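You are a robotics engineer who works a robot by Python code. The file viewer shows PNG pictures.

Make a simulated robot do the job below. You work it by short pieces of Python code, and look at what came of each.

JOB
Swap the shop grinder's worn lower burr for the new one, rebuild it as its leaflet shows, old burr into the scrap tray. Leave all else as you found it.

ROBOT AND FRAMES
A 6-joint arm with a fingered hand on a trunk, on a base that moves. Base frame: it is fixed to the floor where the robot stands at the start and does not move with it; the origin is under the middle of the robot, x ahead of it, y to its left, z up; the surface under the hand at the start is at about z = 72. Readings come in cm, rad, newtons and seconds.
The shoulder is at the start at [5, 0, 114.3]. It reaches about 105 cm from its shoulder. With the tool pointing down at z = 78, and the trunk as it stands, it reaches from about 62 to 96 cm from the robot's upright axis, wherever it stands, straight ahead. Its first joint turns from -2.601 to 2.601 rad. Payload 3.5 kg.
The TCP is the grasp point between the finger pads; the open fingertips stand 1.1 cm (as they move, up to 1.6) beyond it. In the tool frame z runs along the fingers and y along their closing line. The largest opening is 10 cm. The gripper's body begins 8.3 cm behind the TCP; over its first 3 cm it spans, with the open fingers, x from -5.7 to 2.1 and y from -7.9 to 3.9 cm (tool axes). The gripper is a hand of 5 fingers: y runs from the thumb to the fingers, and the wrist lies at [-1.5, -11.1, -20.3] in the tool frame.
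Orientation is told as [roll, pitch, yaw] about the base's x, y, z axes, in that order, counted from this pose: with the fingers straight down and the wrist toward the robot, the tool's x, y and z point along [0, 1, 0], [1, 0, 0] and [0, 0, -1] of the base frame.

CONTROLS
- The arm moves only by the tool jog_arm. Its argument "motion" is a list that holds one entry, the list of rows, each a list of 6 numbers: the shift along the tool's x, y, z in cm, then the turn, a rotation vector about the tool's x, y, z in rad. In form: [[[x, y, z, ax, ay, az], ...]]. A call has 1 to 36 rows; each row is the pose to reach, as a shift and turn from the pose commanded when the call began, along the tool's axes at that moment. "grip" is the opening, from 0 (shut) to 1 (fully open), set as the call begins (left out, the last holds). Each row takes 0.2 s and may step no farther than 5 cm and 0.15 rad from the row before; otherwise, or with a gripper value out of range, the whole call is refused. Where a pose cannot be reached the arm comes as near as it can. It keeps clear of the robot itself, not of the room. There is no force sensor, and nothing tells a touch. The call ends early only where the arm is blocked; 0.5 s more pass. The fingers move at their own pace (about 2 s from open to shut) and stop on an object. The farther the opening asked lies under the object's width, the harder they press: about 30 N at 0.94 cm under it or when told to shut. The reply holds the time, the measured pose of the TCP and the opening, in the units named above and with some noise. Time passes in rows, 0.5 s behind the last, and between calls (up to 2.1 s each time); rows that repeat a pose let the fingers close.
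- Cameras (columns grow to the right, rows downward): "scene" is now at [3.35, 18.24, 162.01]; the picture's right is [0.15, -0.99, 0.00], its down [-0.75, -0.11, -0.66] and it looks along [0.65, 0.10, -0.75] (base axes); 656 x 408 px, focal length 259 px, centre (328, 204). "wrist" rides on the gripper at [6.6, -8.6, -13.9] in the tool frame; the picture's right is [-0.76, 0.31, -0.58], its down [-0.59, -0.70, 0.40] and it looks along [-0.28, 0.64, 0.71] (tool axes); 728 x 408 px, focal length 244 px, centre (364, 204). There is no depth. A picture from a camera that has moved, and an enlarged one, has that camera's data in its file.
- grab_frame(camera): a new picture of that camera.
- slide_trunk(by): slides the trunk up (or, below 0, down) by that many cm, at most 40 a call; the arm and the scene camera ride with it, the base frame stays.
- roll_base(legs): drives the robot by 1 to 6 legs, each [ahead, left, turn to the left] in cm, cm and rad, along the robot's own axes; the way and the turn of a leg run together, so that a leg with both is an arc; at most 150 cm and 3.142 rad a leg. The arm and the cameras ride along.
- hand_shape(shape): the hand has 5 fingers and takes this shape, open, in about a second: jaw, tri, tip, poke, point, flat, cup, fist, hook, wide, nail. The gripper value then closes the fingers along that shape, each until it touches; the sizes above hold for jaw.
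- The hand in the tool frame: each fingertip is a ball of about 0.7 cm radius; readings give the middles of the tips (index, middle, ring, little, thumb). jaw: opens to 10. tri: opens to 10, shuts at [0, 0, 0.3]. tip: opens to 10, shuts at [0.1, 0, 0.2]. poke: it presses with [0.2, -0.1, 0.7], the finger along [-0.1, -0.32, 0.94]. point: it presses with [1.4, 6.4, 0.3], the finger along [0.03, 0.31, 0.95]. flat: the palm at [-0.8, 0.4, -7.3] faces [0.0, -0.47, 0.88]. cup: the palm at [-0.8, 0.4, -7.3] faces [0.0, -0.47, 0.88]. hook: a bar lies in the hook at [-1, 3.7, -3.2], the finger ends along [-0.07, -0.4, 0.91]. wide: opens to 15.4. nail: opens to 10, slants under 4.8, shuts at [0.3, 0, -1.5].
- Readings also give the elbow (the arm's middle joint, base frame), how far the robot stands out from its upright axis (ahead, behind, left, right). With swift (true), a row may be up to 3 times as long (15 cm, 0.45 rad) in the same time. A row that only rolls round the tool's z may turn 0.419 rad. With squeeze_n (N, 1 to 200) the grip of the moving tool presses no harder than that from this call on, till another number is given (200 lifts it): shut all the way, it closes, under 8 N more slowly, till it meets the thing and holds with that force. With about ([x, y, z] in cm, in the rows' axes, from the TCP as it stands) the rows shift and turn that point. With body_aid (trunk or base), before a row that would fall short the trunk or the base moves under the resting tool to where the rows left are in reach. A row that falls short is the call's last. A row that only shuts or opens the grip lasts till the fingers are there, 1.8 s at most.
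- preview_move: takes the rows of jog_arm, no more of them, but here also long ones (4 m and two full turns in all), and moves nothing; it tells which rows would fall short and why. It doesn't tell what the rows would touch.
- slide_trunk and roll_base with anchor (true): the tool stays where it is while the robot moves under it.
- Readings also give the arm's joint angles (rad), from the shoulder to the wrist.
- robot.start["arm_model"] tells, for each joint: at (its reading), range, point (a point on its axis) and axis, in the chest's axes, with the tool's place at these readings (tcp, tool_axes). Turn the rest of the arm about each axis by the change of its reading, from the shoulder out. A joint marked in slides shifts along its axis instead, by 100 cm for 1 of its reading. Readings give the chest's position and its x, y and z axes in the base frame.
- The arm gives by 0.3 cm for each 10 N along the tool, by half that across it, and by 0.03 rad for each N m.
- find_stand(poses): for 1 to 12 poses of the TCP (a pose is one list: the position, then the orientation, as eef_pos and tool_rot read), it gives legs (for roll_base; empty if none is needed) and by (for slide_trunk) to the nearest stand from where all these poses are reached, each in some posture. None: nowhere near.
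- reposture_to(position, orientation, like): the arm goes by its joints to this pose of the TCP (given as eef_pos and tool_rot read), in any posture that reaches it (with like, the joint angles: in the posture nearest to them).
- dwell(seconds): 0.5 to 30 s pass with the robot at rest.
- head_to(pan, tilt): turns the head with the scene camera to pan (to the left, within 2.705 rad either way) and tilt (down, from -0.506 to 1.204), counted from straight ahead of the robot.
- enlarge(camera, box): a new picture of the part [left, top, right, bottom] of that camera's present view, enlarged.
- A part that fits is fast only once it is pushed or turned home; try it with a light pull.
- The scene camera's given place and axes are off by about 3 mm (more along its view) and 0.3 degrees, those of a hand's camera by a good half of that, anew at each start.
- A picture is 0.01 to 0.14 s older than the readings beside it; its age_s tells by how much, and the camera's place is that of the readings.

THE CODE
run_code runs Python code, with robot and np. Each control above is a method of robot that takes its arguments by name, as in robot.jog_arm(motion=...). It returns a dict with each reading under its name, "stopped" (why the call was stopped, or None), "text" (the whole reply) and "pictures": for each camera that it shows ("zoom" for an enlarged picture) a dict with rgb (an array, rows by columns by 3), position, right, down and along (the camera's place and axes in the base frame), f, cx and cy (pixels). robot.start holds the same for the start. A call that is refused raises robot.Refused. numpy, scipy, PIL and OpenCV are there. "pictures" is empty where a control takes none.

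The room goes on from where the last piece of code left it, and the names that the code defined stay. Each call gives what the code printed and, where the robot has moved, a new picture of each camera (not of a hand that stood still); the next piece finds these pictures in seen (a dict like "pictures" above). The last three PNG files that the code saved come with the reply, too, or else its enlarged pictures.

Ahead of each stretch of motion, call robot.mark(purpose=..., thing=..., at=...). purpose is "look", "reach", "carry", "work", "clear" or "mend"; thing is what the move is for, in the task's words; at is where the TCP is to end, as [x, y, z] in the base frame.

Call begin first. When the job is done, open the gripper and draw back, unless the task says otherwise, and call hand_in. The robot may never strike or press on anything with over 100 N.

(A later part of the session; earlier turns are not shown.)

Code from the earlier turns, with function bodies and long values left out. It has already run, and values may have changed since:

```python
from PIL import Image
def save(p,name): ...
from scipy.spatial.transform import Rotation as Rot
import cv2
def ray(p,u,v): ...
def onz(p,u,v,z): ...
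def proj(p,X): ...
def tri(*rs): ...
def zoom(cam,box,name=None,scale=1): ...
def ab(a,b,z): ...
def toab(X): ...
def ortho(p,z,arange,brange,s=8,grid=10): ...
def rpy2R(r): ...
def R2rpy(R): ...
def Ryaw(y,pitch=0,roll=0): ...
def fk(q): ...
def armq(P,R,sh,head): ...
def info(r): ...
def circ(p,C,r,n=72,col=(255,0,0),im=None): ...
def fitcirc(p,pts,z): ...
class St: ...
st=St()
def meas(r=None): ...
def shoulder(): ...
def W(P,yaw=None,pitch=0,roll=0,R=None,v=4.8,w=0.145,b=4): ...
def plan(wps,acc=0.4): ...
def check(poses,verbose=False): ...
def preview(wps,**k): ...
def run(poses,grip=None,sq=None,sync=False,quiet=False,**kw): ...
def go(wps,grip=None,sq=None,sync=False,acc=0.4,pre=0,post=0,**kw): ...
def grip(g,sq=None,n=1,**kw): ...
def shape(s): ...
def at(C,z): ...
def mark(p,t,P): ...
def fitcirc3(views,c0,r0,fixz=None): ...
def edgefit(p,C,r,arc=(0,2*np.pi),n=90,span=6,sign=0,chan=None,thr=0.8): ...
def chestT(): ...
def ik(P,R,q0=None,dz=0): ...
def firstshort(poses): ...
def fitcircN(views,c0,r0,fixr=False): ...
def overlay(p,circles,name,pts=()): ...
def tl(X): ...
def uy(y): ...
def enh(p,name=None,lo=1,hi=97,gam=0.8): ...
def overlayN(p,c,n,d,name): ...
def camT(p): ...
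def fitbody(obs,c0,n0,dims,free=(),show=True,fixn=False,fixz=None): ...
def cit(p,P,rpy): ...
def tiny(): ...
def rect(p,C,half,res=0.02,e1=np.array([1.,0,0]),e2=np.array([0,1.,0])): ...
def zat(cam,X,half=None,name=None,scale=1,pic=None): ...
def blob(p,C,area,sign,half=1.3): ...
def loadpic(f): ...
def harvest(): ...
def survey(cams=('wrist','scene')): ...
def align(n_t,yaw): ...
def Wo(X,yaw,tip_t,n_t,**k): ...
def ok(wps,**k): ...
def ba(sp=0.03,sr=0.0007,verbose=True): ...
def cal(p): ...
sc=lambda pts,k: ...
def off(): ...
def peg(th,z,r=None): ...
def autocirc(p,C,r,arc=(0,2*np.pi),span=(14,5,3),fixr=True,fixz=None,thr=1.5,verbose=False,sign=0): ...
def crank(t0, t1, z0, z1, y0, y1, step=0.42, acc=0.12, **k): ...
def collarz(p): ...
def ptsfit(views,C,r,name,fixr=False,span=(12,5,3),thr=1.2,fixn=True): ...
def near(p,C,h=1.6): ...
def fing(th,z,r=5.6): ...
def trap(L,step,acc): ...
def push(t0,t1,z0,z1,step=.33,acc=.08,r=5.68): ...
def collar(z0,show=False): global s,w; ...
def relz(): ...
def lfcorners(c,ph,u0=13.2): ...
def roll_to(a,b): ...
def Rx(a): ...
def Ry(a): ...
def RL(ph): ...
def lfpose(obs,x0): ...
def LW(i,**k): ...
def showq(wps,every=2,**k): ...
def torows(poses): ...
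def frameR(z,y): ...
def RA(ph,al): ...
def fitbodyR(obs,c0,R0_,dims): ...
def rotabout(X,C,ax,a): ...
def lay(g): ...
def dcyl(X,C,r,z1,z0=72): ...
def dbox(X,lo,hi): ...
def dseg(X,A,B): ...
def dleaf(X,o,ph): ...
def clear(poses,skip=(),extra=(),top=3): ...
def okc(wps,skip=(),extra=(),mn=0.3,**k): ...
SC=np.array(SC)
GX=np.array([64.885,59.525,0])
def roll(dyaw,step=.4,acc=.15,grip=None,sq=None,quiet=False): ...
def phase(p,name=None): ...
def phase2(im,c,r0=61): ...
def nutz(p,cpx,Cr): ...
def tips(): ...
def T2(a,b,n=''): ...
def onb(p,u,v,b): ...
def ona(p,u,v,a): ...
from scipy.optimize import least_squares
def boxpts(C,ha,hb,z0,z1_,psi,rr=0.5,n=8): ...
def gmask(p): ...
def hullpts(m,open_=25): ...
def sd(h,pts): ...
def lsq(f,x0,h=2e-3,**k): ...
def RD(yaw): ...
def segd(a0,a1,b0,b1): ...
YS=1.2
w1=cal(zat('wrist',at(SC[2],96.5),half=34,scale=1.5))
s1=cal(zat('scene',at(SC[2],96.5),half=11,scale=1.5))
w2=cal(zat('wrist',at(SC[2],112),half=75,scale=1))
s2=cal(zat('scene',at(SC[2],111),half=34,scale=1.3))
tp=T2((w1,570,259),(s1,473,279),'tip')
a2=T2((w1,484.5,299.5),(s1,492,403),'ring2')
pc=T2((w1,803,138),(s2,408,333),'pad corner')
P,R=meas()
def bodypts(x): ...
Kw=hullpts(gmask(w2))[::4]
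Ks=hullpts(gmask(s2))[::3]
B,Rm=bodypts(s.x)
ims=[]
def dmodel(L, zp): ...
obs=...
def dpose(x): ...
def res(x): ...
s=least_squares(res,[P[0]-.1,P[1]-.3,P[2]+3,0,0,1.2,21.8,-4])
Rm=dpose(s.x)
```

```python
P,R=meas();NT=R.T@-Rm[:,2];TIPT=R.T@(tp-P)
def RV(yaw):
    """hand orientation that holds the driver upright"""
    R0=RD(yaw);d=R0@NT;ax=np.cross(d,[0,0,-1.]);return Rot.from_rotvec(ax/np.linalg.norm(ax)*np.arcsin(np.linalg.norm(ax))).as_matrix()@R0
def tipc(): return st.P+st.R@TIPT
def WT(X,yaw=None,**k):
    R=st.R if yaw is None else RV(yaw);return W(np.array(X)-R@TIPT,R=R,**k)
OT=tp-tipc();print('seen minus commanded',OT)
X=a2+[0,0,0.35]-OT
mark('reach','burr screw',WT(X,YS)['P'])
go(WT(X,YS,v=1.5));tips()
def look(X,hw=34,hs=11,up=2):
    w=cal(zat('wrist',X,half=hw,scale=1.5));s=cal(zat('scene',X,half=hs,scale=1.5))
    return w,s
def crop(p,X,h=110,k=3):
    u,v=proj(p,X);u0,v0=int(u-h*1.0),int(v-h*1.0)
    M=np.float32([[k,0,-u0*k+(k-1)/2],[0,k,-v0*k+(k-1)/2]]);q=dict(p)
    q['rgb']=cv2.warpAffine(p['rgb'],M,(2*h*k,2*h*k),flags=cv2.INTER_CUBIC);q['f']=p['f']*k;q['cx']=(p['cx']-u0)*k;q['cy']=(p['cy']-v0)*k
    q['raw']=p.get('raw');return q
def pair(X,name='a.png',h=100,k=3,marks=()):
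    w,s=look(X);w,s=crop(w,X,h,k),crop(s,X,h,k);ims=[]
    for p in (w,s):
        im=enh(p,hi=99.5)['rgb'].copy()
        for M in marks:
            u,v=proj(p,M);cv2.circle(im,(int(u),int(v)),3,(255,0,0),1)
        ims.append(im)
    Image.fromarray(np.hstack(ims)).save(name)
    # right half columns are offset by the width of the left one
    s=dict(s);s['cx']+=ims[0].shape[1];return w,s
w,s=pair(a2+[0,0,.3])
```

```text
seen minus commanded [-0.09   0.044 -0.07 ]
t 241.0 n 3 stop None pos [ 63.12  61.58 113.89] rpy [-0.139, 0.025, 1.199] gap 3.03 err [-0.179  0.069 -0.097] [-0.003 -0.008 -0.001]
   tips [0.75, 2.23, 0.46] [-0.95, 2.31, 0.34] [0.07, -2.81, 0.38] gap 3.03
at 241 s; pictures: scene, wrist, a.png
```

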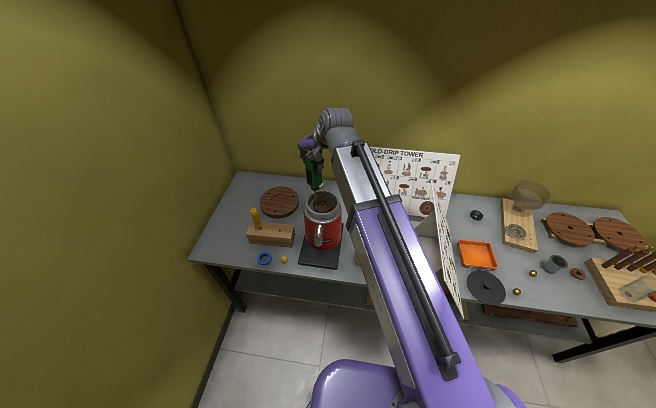

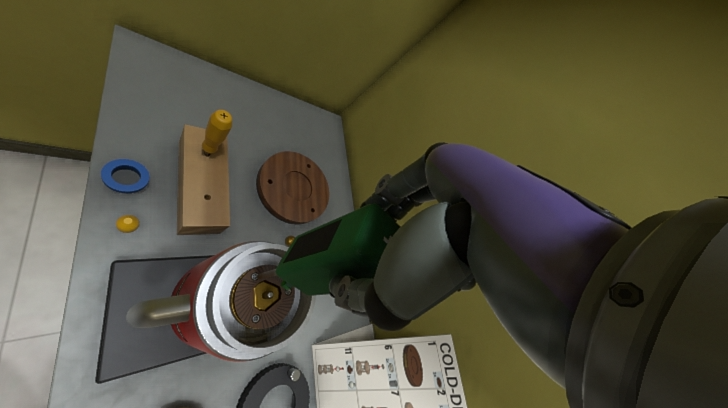

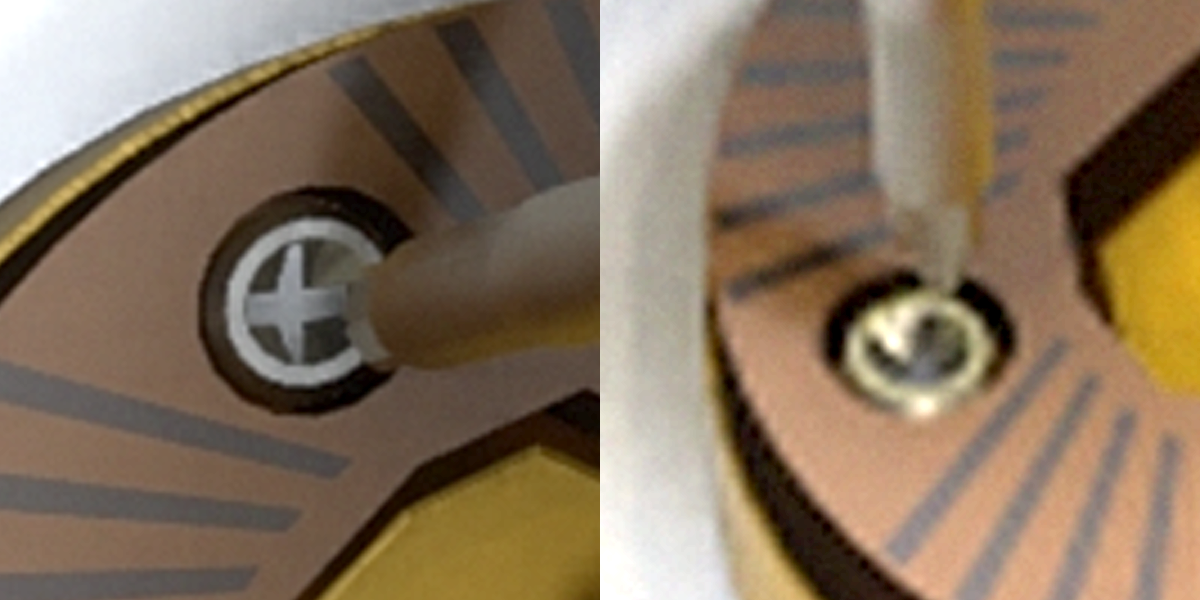

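```python
t_=T2((w,368,308),(s,930,272),'tip');r_=T2((w,311,299),(s,921,341),'ring');h_=T2((w,306,302),(s,920,350),'head')
print(t_-r_)
for p,a,b in ((w,(368,308),(311,299)),(s,(930,272),(921,341))):
    print([np.round(onz(p,*a,r_[2]+dz)-onz(p,*b,r_[2]),2) for dz in (.25,.35,.45)])
P,R=meas();print(R.T@(t_-P),TIPT)
print('cross dir',[np.round(onz(w,*uv,r_[2]-.2)-h_,2) for uv in [(292,245),(293,362),(247,312),(345,304)]]);tiny()
```

```text
tip [63.1  61.46 94.91] ab [77.22 42.39 94.91] [0.01 0.01]
ring [63.01 61.51 94.43] ab [77.14 42.46 94.43] [0.03 0.03]
head [63.01 61.52 94.36] ab [77.14 42.46 94.36] [0.02 0.02]
[ 0.09  -0.05   0.484]
[array([ 0.18, -0.03,  0.25]), array([ 0.15, -0.05,  0.35]), array([ 0.11, -0.06,  0.45])]
[array([0.26, 0.06, 0.25]), array([0.18, 0.02, 0.35]), array([ 0.1 , -0.02,  0.45])]
[ 2.605  0.36  18.795] [ 2.841  0.185 18.568]
cross dir [array([-0.1 ,  0.28, -0.13]), array([ 0.04, -0.23, -0.13]), array([-0.22, -0.05, -0.13]), array([ 0.21,  0.06, -0.13])]
at 241 s; pictures: t.png
```

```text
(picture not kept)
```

```python
P0=st.P+[-.09,.05,0];Z0=st.P[2]-0.48;print('commanded TCP z with tip level with burr top',Z0)
S2P=P0.copy();S2P[2]=Z0;print(S2P)
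T=at(P0,Z0-0.65);mark('work','burr screw',T)
run([(at(P0,Z0+.25),st.R),(at(P0,Z0-.1),st.R),(at(P0,Z0-.4),st.R),(T,st.R)]);tips()
w,s=pair(r_+[0,0,.3])
```

```text
commanded TCP z with tip level with burr top 113.50727558744728
[ 63.209  61.561 113.507]
t 242.2 n 4 stop None pos [ 63.02  61.58 113.23] rpy [-0.132, 0.027, 1.2] gap 3.04 err [-0.189  0.019  0.373] [-0.002 -0.    -0.   ]
   tips [0.75, 2.23, 0.46] [-0.95, 2.31, 0.34] [0.07, -2.81, 0.38] gap 3.04
at 243 s; pictures: scene, wrist, a.png
```

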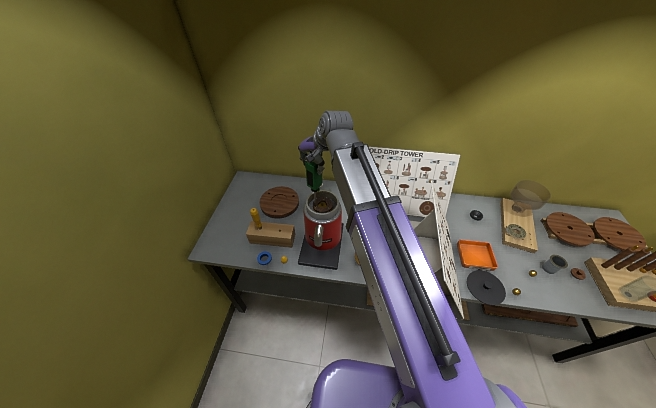

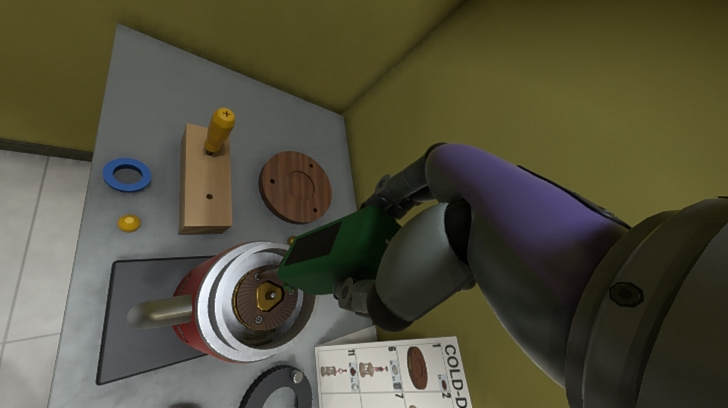

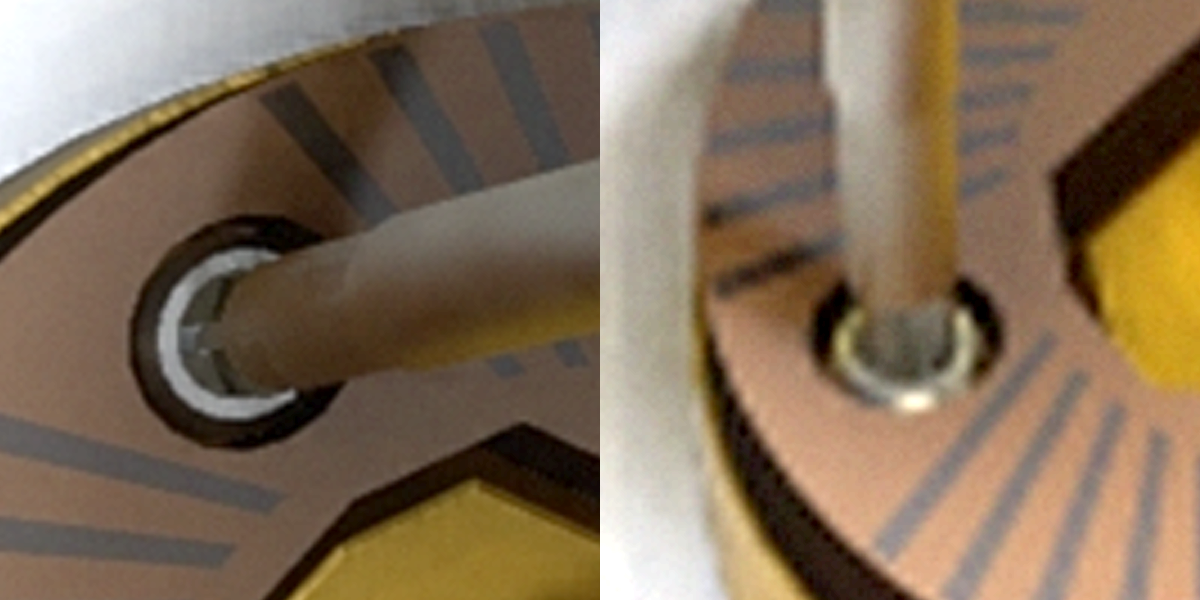

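```python
def rd(r): print(r['t'],r['eef_pos'],r['tool_rot'],r['finger_gap'],r['fingertips'][0],r['fingertips'][1],r['fingertips'][4])
wa=zat('wrist',at(SC[2],105),half=60,scale=1)
r=robot.dwell(seconds=0.8);st.last=r;rd(r)
wb=zat('wrist',at(SC[2],105),half=60,scale=1)
Image.fromarray(np.vstack([enh(wa)['rgb'],enh(wb)['rgb']])).save('b.png')
w,s=pair(r_+[0,0,.3])
```

```text
244.4 [63.23, 61.55, 113.12] [-0.132, 0.03, 1.202] 2.98 [0.75, 2.23, 0.46] [-0.92, 2.11, 0.34] [0.75, -2.8, 0.14]
at 245 s; pictures: scene, wrist, b.png, a.png
```

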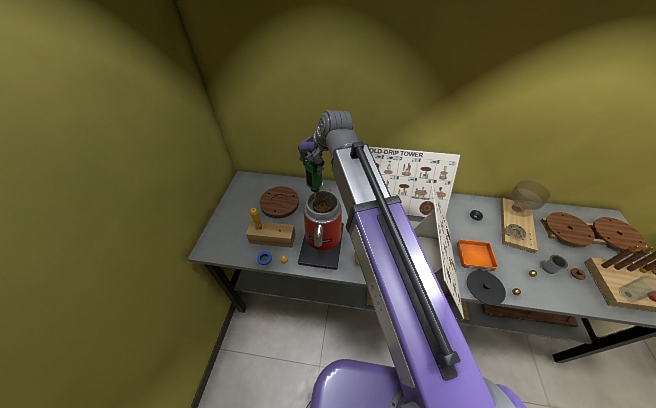

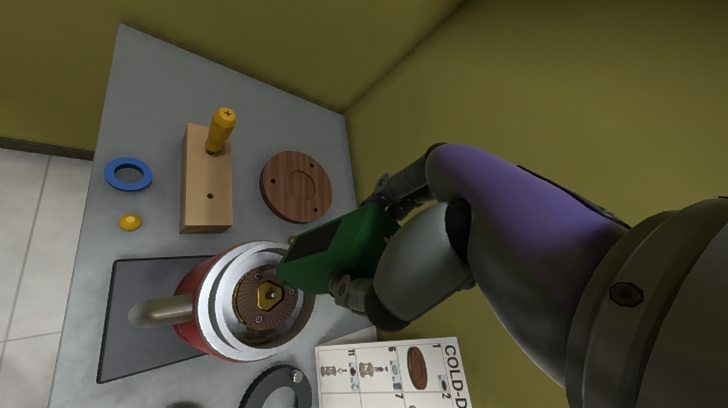

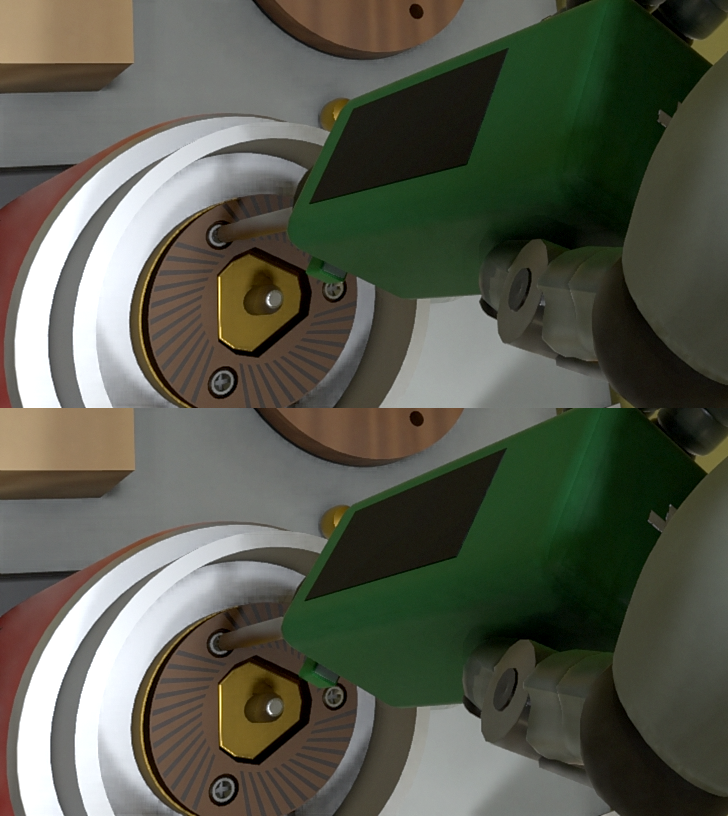

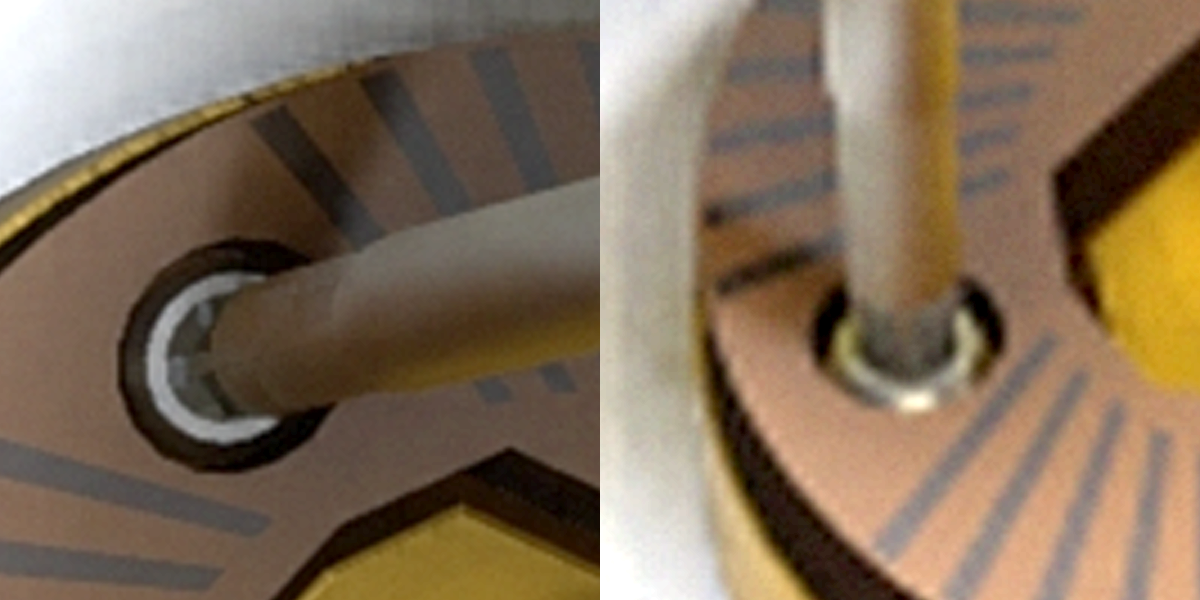

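```python
fr=[]
for i in range(6):
    r=robot.enlarge(camera='wrist',box=[235,240,356,308]);fr.append(dict(r['pictures']['zoom']));print(r.get('t'),r.get('eef_pos'),r.get('tool_rot'),r.get('finger_gap'),r.get('fingertips'))
rows=[np.hstack([enh(f)['rgb'][100:380,60:700] for f in fr[i:i+2]]) for i in (0,2,4)]
Image.fromarray(np.vstack(rows)).save('a.png')
```

```text
None None None None None
None None None None None
None None None None None
None None None None None
None None None None None
None None None None None
at 245 s; pictures: a.png
```

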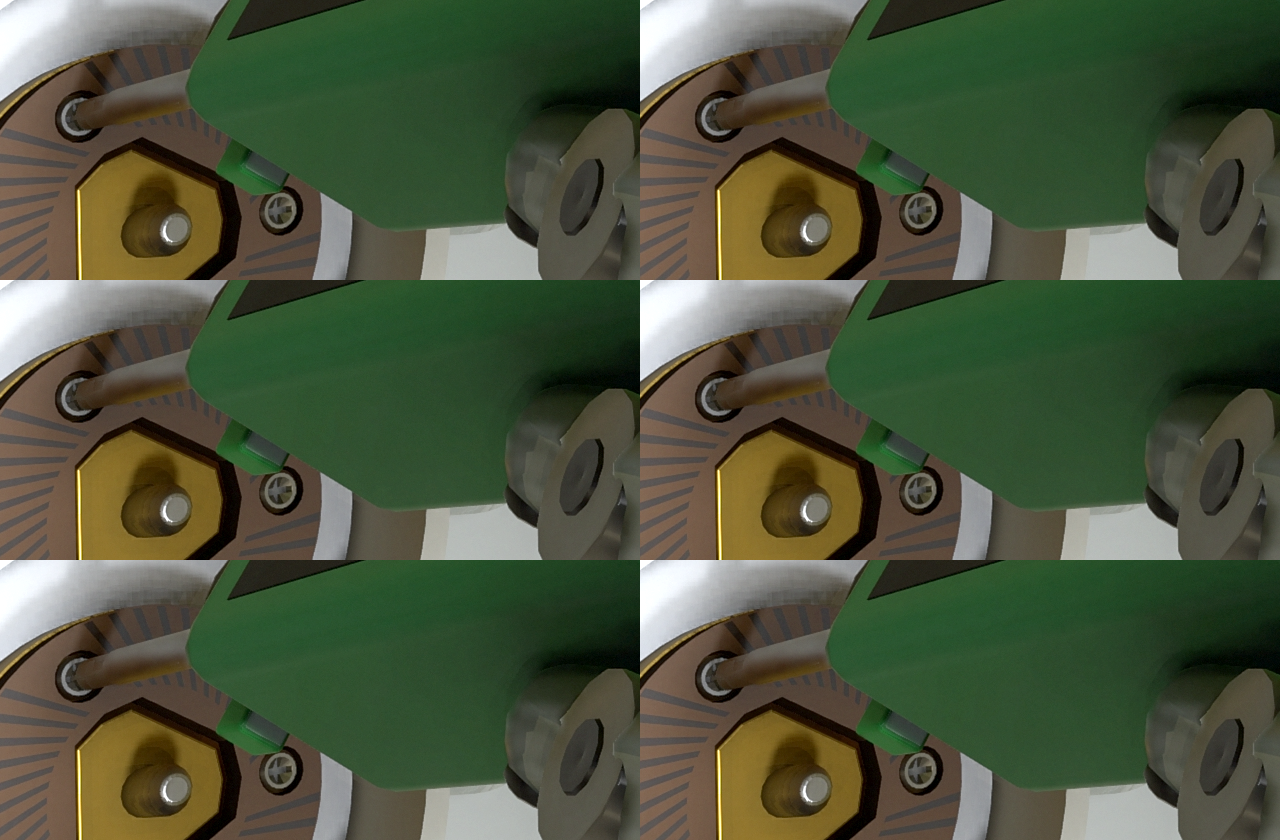

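```python
def avg(cam,X,half,n=6,scale=1.5):
    pic=robot.grab_frame(camera=cam)['pictures'][cam]
    fs=[zat(cam,X,half=half,scale=scale,pic=pic) for i in range(n)];q=dict(fs[0]);q['rgb']=np.mean([f['rgb'] for f in fs],0).astype(np.uint8);return cal(q)
wA=avg('wrist',r_,34);sA=avg('scene',r_,11)
Xc=onz(w,236,355,r_[2])
a=enh(crop(wA,Xc,60,5),hi=99.5)['rgb'];b=enh(crop(sA,r_,60,5),hi=99.5)['rgb'];Image.fromarray(np.hstack([a,b])).save('a.png')
w2b=cal(zat('wrist',at(SC[2],110),half=75,scale=1.3));s2b=cal(zat('scene',at(SC[2],106),half=26,scale=1.5));enh(w2b,'b.png');enh(s2b,'c.png',hi=99)
```

```text
at 245 s; pictures: a.png, b.png, c.png
```

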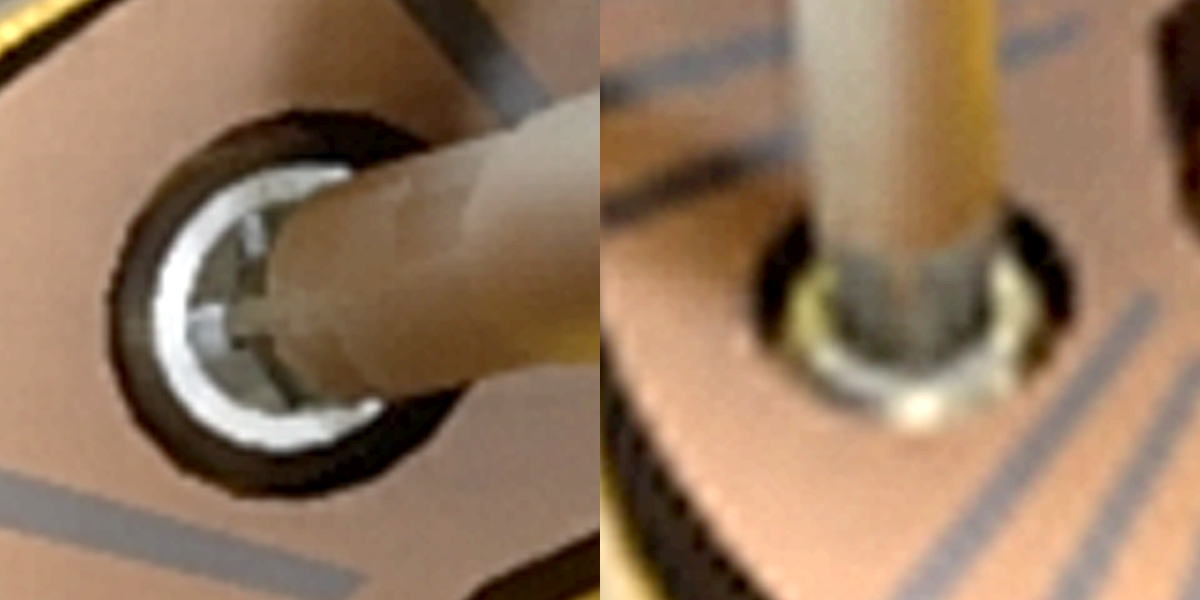

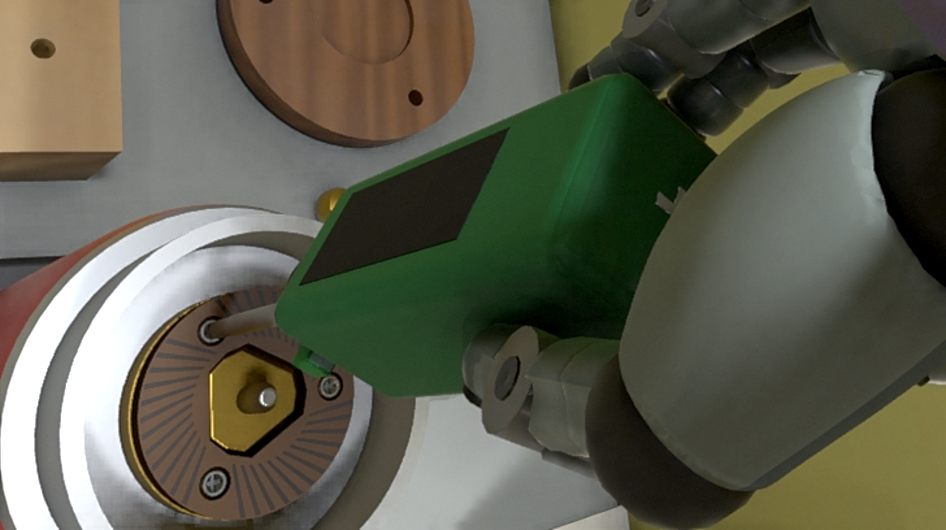

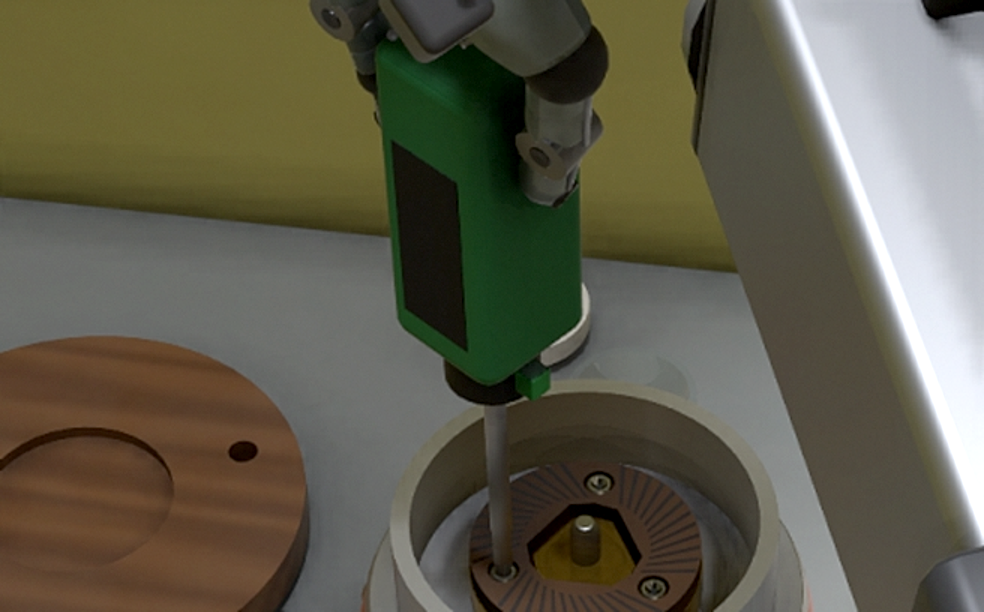

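```python
def dfit(obs,L=None):
    P,R=meas()
    def res(x):
        M=dmodel(22.08,-3.05);Rm=dpose(x);o=[]
        for p,k,uv in obs:
            X=x[:3]+Rm@M[k];dist=np.linalg.norm(X-p['position']);o+=list((proj(p,X)-uv)*dist/p['f'])
        return o
    s=least_squares(res,[P[0]-.1,P[1]-.3,P[2]+3,0,0,R2rpy(R)[2]]);Rm=dpose(s.x)
    print(np.round(s.x,3),'res',np.round(abs(s.fun).max(),2),'top in tool',R.T@(s.x[:3]-P),'down in tool',R.T@-Rm[:,2],'e1 in tool',R.T@Rm[:,0],'tip',s.x[:3]-22.08*Rm[:,2]);return s.x
dfit([(w2b,'bf',(300,285)),(w2b,'bb',(355,193)),(w2b,'tb',(510,127)),(w2b,'tf',(457,240)),(w2b,'plus',(674,200)),(s2b,'bf',(468,353)),(s2b,'bb',(403,308)),(s2b,'tb',(392,141)),(s2b,'tf',(457,183))])
print('hover:');pl=st.last
print(proj(w2,[0,0,0])*0)
for k,uv0,uv1 in [('bf',(244,202),(300,285)),('bb',(281,133),(355,193)),('tb',(405,84),(510,127)),('tf',(368,168),(457,240)),('plus',(528,141),(674,200))]:
    print(k,np.round([(uv0[0]-w2['cx'])/w2['f']*244,(uv0[1]-w2['cy'])/w2['f']*244],1),np.round([(uv1[0]-w2b['cx'])/w2b['f']*244,(uv1[1]-w2b['cy'])/w2b['f']*244],1))
print(T2((w2b,210,331),(s2b,503,572),'ring'));tiny()
```

```text
[ 62.639  61.311 116.475   0.003  -0.011   1.241] res 0.13 top in tool [ 0.021 -0.536 -3.372] down in tool [0.122 0.037 0.992] e1 in tool [ 0.034  0.999 -0.041] tip [62.887 61.37  94.396]
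hover:
[-0.  0.]
bf [-81.   58.6] [-80.9  58.9]
bb [-67.4  33.3] [-65.3  32.9]
tb [-21.9  15.3] [-21.5  14.3]
tf [-35.5  46.1] [-36.5  46.2]
plus [23.3 36.2] [24.8 34.9]
ring [62.6  61.24 94.93] ab [76.68 42.31 94.93] [0.05 0.05]
[62.604 61.244 94.926]
at 245 s; pictures: t.png
```

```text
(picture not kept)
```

```python
tipX=np.array([62.887,61.37,94.396])
for p,uvs in ((cal(wa),[(310,202),(350,102),(508,48),(467,165)]),(cal(wb),[(305,192),(347,97),(505,41),(457,149)]),(w2b,[(300,285),(355,193),(510,127),(457,240)]),(w2,[(244,202),(281,133),(405,84),(368,168)])):
    o,A=camT(p)
    # pose in the camera frame, via a nominal tool frame
    N=np.array([[(u-p['cx'])/p['f']*244,(v-p['cy'])/p['f']*244] for u,v in uvs]);print(np.round(N.ravel(),1),p.get('age_s'))
    def res(x):
        M=dmodel(22.08,-3.05);Rm=dpose(x);out=[]
        for k,n in zip(('bf','bb','tb','tf'),N):
            X=x[:3]+Rm@M[k];q=dict(w2b,f=244,cx=0,cy=0);out+=list((proj(q,X)-n)*20/244)
        out+=list((x[:3]-22.08*Rm[:,2]-tipX)*1.0)
        return out
    s=least_squares(res,[62.6,61.3,116.5,0,0,1.24]);print('   ',np.round(s.x,3),np.round(abs(s.fun).max(),2))
tiny()
```

```text
[-80.2  63.1 -68.4  33.7 -22.   17.8 -34.   52.2] 0.035
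    [ 62.828  61.117 116.464   0.013  -0.001   1.352] 0.1
[-80.8  59.3 -68.5  31.4 -22.1  15.  -36.2  46.7] 0.019
    [ 62.671  61.279 116.453   0.006  -0.007   1.287] 0.15
[-80.9  58.9 -65.3  32.9 -21.5  14.3 -36.5  46.2] 0.019
    [ 62.669  61.178 116.463   0.009  -0.01    1.232] 0.03
[-81.   58.6 -67.4  33.3 -21.9  15.3 -35.5  46.1] 0.026
    [ 62.709  61.234 116.436   0.006  -0.006   1.26 ] 0.12
at 245 s; pictures: t.png
```

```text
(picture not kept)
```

```python
g=cal(zat('scene',at(GX,92),half=26,scale=1.5));enh(g,'a.png',hi=99)
overlay(enh(g,hi=99),[(at(GX,95.9),6.15),(at(GX,93.5),6.15),(at(GX,93.5),7.0),(at(GX,92),7.7)],'b.png')
```

```text
at 245 s; pictures: a.png, b.png
```

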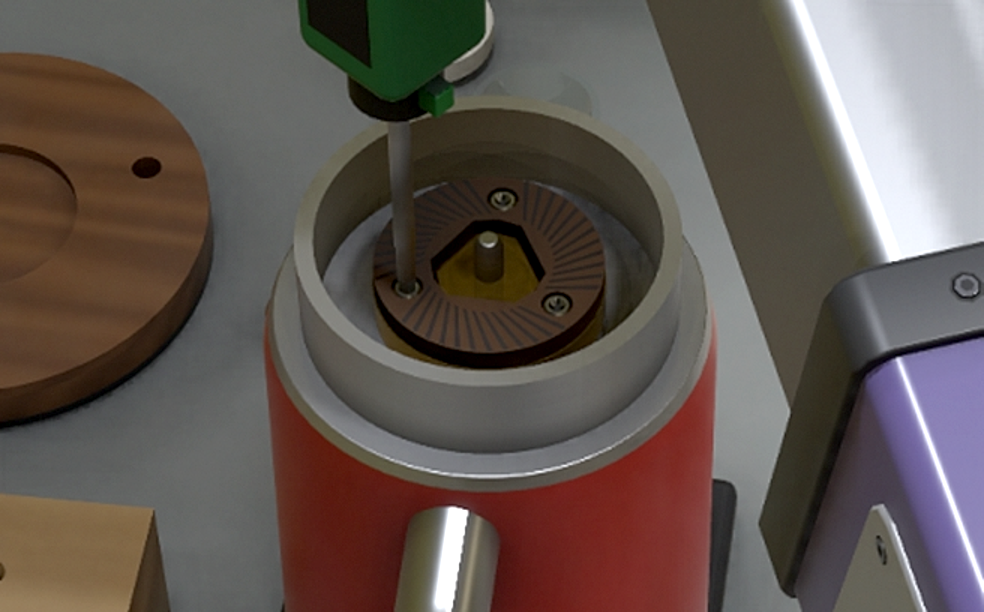

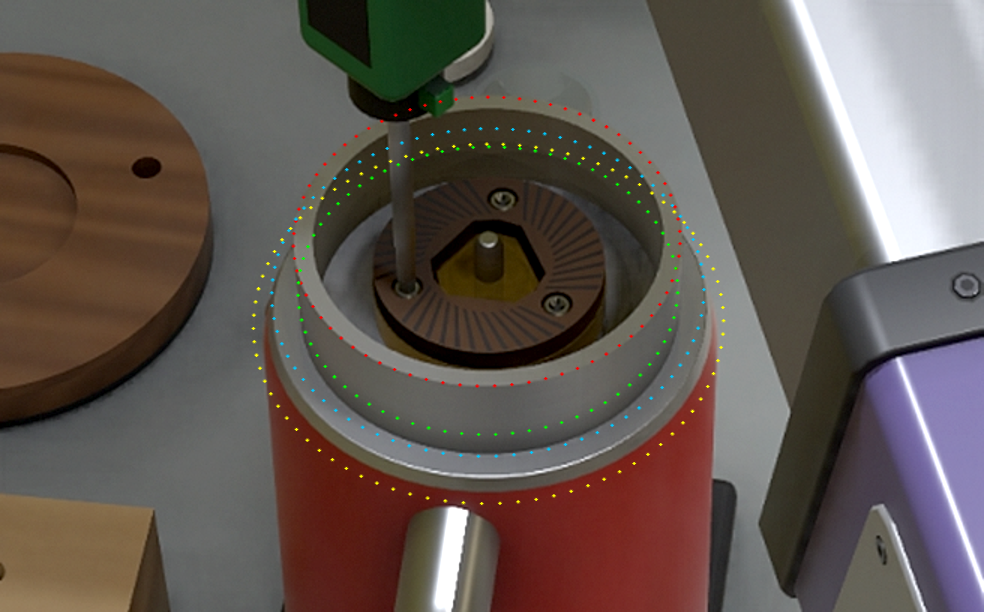

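```python
OT=np.array([62.90,61.49,94.55])-(np.array([63.209,61.561,113.38])+st.R@TIPT);print(OT)
G3=np.array([GX[0],GX[1],0.]);u=uy(1.24)
def WX(X,yaw=None,**k): return WT(np.array(X)-OT,yaw,**k)
wps=[WX(at(SC[2],97.6),v=1.6,b=1.2),WX(at(G3-10.4*u,97.8),v=4,b=2),WX(at(G3-10.0*u,84.8),v=4,b=0.8),WX(at(G3-8.0*u,84.8),v=0.6)]
print(okc(wps))
for P,R in plan(wps): X=P+R@TIPT+OT;print(np.round([np.linalg.norm(X[:2]-GX),X[2]],1),end=' ')
wpre=cal(zat('wrist',at(SC[2],104),half=34,scale=1.3))
mark('work','screwdriver direction slide',wps[-1]['P'])
go(wps);tips()
w3=cal(zat('wrist',at(G3-8.3*u,95),half=34,scale=1.3));enh(w3,'a.png')
s3=cal(zat('scene',at(G3-8.3*u,95),half=14,scale=1.3));enh(s3,'b.png',hi=99)
```

```text
[ 0.161  0.05  -0.051]
clear: [(('tips', 'body'), 8.9, 13), (('tips', 'spout'), 12.1, 13), (('thMCP', 'body'), 14.5, 13)]
True
Traceback (most recent call last):
  File "code132", line 6, in <module>
    for P,R in plan(wps): X=P+R@TIPT+OT;print(np.round([np.linalg.norm(X[:2]-GX),X[2]],1),end=' ')
                                                                       ~~~~~^~~
ValueError: operands could not be broadcast together with shapes (2,) (3,)
at 245 s; pictures: scene, wrist
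```

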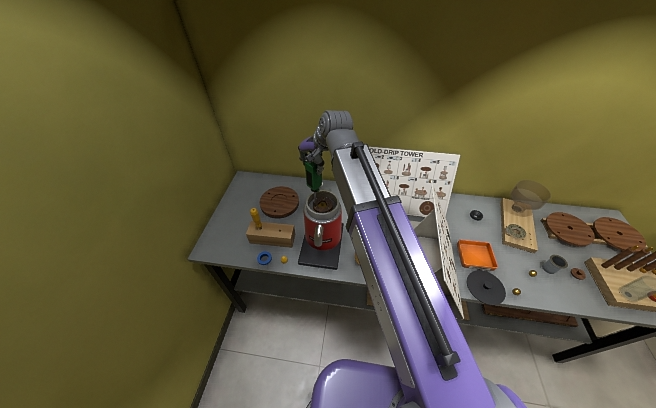

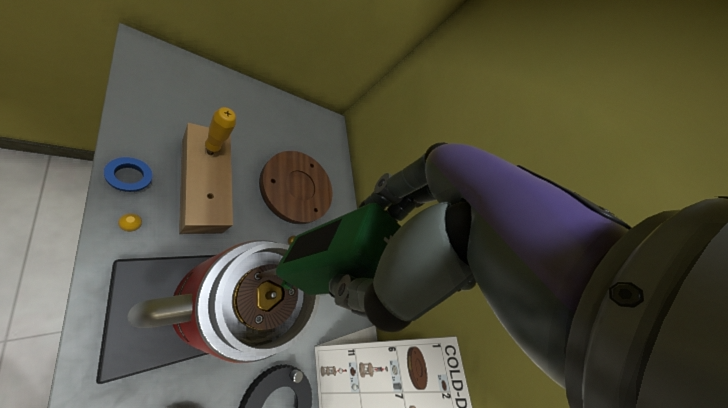

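```python
def tippath(wps,**k):
    for P,R in plan(wps,**k): X=P+R@TIPT+OT;print(np.round([np.linalg.norm(X[:2]-GX[:2]),X[2]],1),end=' ')
    print()
tippath(wps);tiny()
```

```text
[ 2.8 94.9] [ 2.8 96.5] [ 2.3 97.6] [ 3.4 97.7] [ 6.9 97.7] [10.2 96.7] [10.2 92.7] [10.1 88.8] [10.  85.8] [ 9.6 84.9] [ 9.  84.8] [ 8.4 84.8] [ 8.  84.8]
at 245 s; pictures: t.png
```

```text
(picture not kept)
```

```python
wpre=cal(zat('wrist',at(SC[2],104),half=34,scale=1.3))
mark('work','screwdriver direction slide',wps[-1]['P'])
go(wps);tips()
w3=cal(zat('wrist',at(G3-8.3*u,95),half=34,scale=1.3))
s3=cal(zat('scene',at(G3-8.3*u,95),half=14,scale=1.3));enh(s3,'b.png',hi=99)
Image.fromarray(np.vstack([enh(wpre)['rgb'],enh(w3)['rgb']])).save('a.png')
```

```text
t 247.9 n 13 stop None pos [ 62.53  52.   103.73] rpy [-0.133, 0.03, 1.199] gap 2.82 err [-0.066 -0.03   0.1  ] [-0.006 -0.    -0.001]
   tips [1.03, 2.15, 0.4] [-0.85, 2.36, 0.4] [-0.41, -2.66, 0.22] gap 2.82
at 248 s; pictures: scene, wrist, b.png, a.png
```

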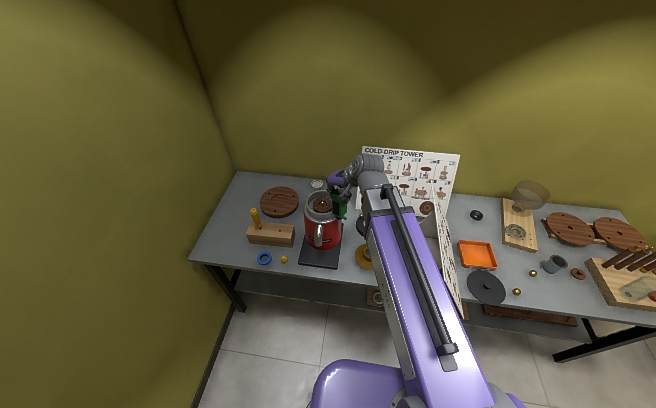

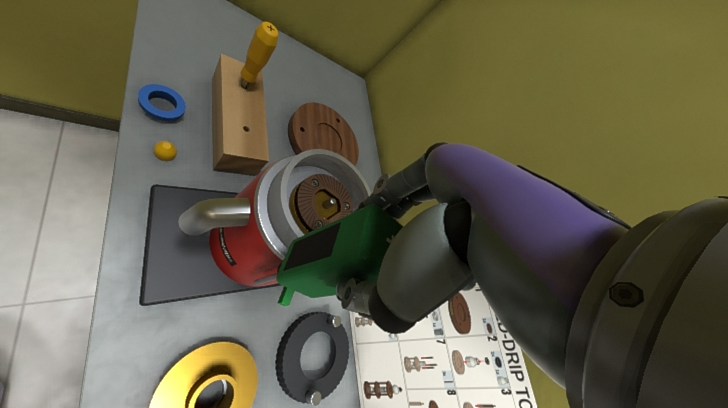

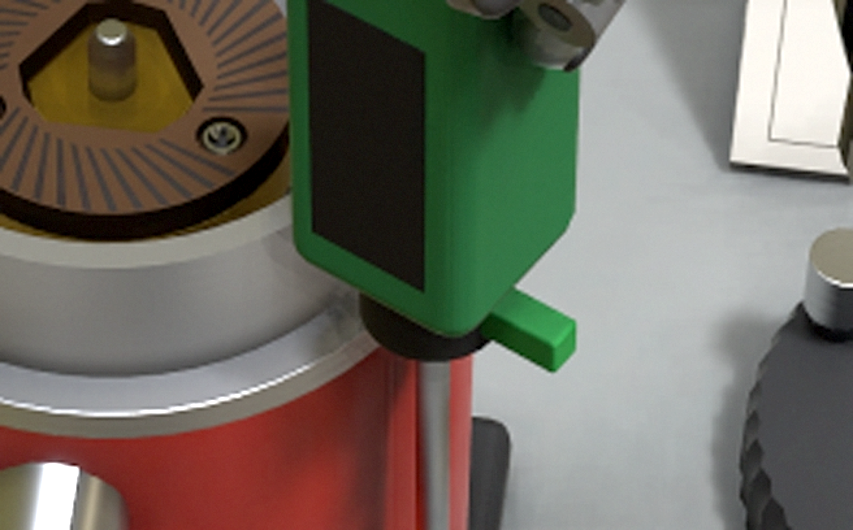

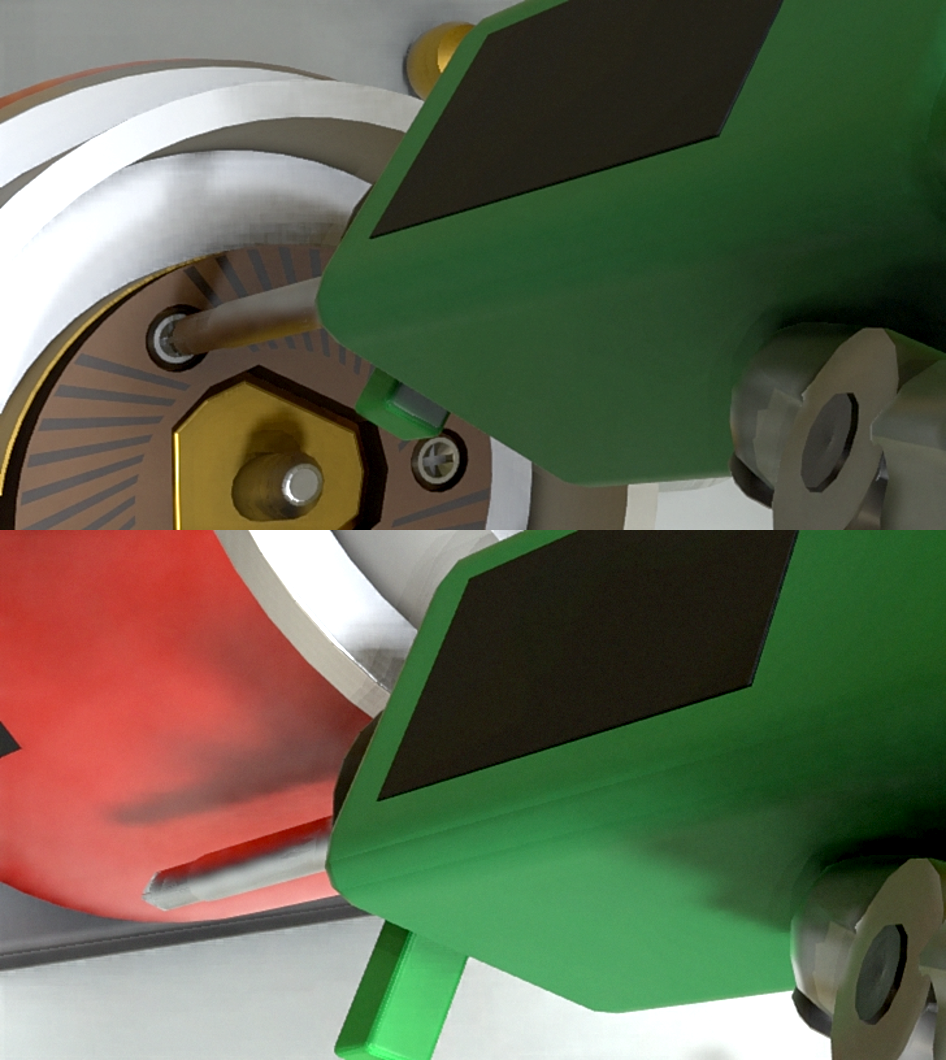

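```python
w4=cal(zat('wrist',at(G3-8.3*u,99),half=60,scale=1.3));enh(w4,'a.png')
s4=cal(zat('scene',at(G3-8.3*u,96),half=28,scale=1.5));enh(s4,'b.png',hi=99)
```

```text
at 248 s; pictures: a.png, b.png
```

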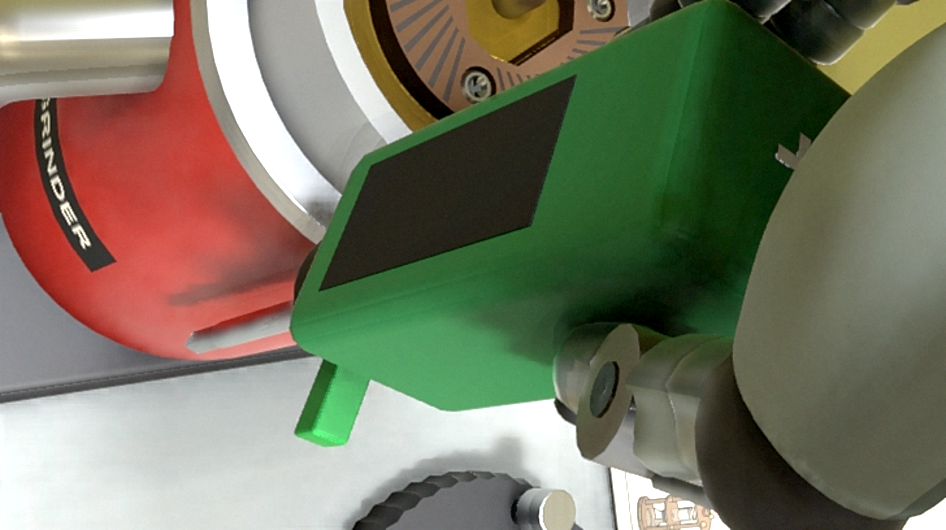

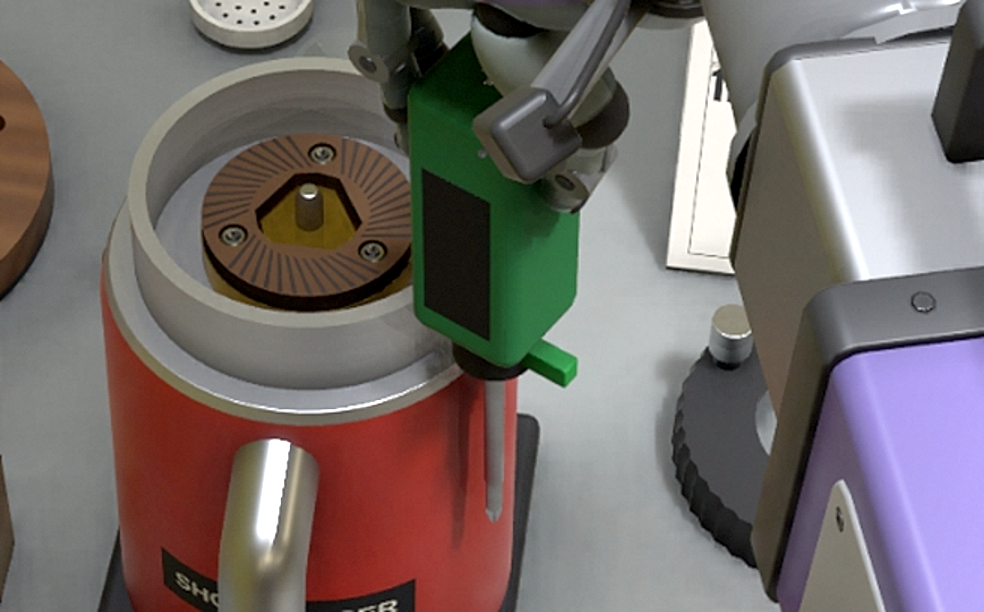

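```python
x=dfit([(w4,'bf',(320,291)),(w4,'bb',(371,167)),(w4,'tb',(577,75)),(w4,'tf',(531,226)),(w4,'plus',(799,156)),(w4,'tip',(193,343)),(s4,'bf',(490,341)),(s4,'bb',(425,305)),(s4,'tb',(422,168)),(s4,'tf',(490,201)),(s4,'tip',(494,518))])
Rm=dpose(x)
for a,b in (((295,433),(565,387)),((318,443),(565,371)),((346,445),(577,358))):
    X=T2((w4,*a),(s4,*b),'tab');print('   in driver',Rm.T@(X-x[:3]))
print(T2((w4,478,84),(s4,373,250),'ring1'),SC[1]);tiny()
```

```text
[ 62.563  52.054 106.854  -0.046   0.02    1.358] res 0.05 top in tool [-0.425 -0.032 -3.095] down in tool [ 0.135 -0.02   0.991] e1 in tool [ 0.16   0.987 -0.002] tip [62.123 51.044 84.801]
tab [61.26 48.55 94.83] ab [72.   30.43 94.83] [0.01 0.01]
   in driver [ -3.111   0.414 -12.196]
tab [61.28 48.47 95.75] ab [71.99 30.36 95.75] [0.14 0.14]
   in driver [ -3.226   0.392 -11.278]
tab [61.96 48.41 95.64] ab [72.63 30.12 95.64] [0.04 0.04]
   in driver [ -3.135  -0.285 -11.375]
ring1 [64.1  56.72 94.79] ab [76.91 37.55 94.79] [0.01 0.01]
[64.099 56.719 94.791] [64.174 56.792 94.566]
at 248 s; pictures: t.png
```

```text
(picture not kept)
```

```python
wps=[WX(at(G3-9.2*u,85.6),v=2,b=1),WX(at(G3-9.2*u,98.3),b=1.6),WX(at(SC[1],98.0),v=4,b=1.5),WX(at(SC[1],95.7),v=2)]
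tippath(wps);mark('reach','burr screw',wps[-1]['P'])
go(wps);tips()
def dlook(X):
    w=cal(zat('wrist',at(X,X[2]+12),half=60,scale=1.3));s=cal(zat('scene',at(X,X[2]+9),half=28,scale=1.5));enh(w,'b.png');enh(s,'c.png',hi=99);return w,s
w,s=pair(at(SC[1],95.1),h=120,k=2);w4,s4=dlook(at(SC[1],95.7))
```

```text
[ 8.7 85.3] [ 9.2 87.3] [ 9.2 91.1] [ 9.2 95.6] [ 7.2 98.2] [ 3.8 98. ] [ 2.8 96.6] [ 2.8 95.7] 
t 250.2 n 8 stop None pos [ 64.52  56.96 114.39] rpy [-0.131, 0.031, 1.199] gap 2.83 err [ 0.037  0.097 -0.14 ] [-0.006  0.002 -0.001]
   tips [0.82, 2.29, 0.43] [-0.98, 2.17, 0.41] [0.19, -2.81, 0.32] gap 2.83
at 250 s; pictures: scene, wrist, a.png, b.png, c.png
```

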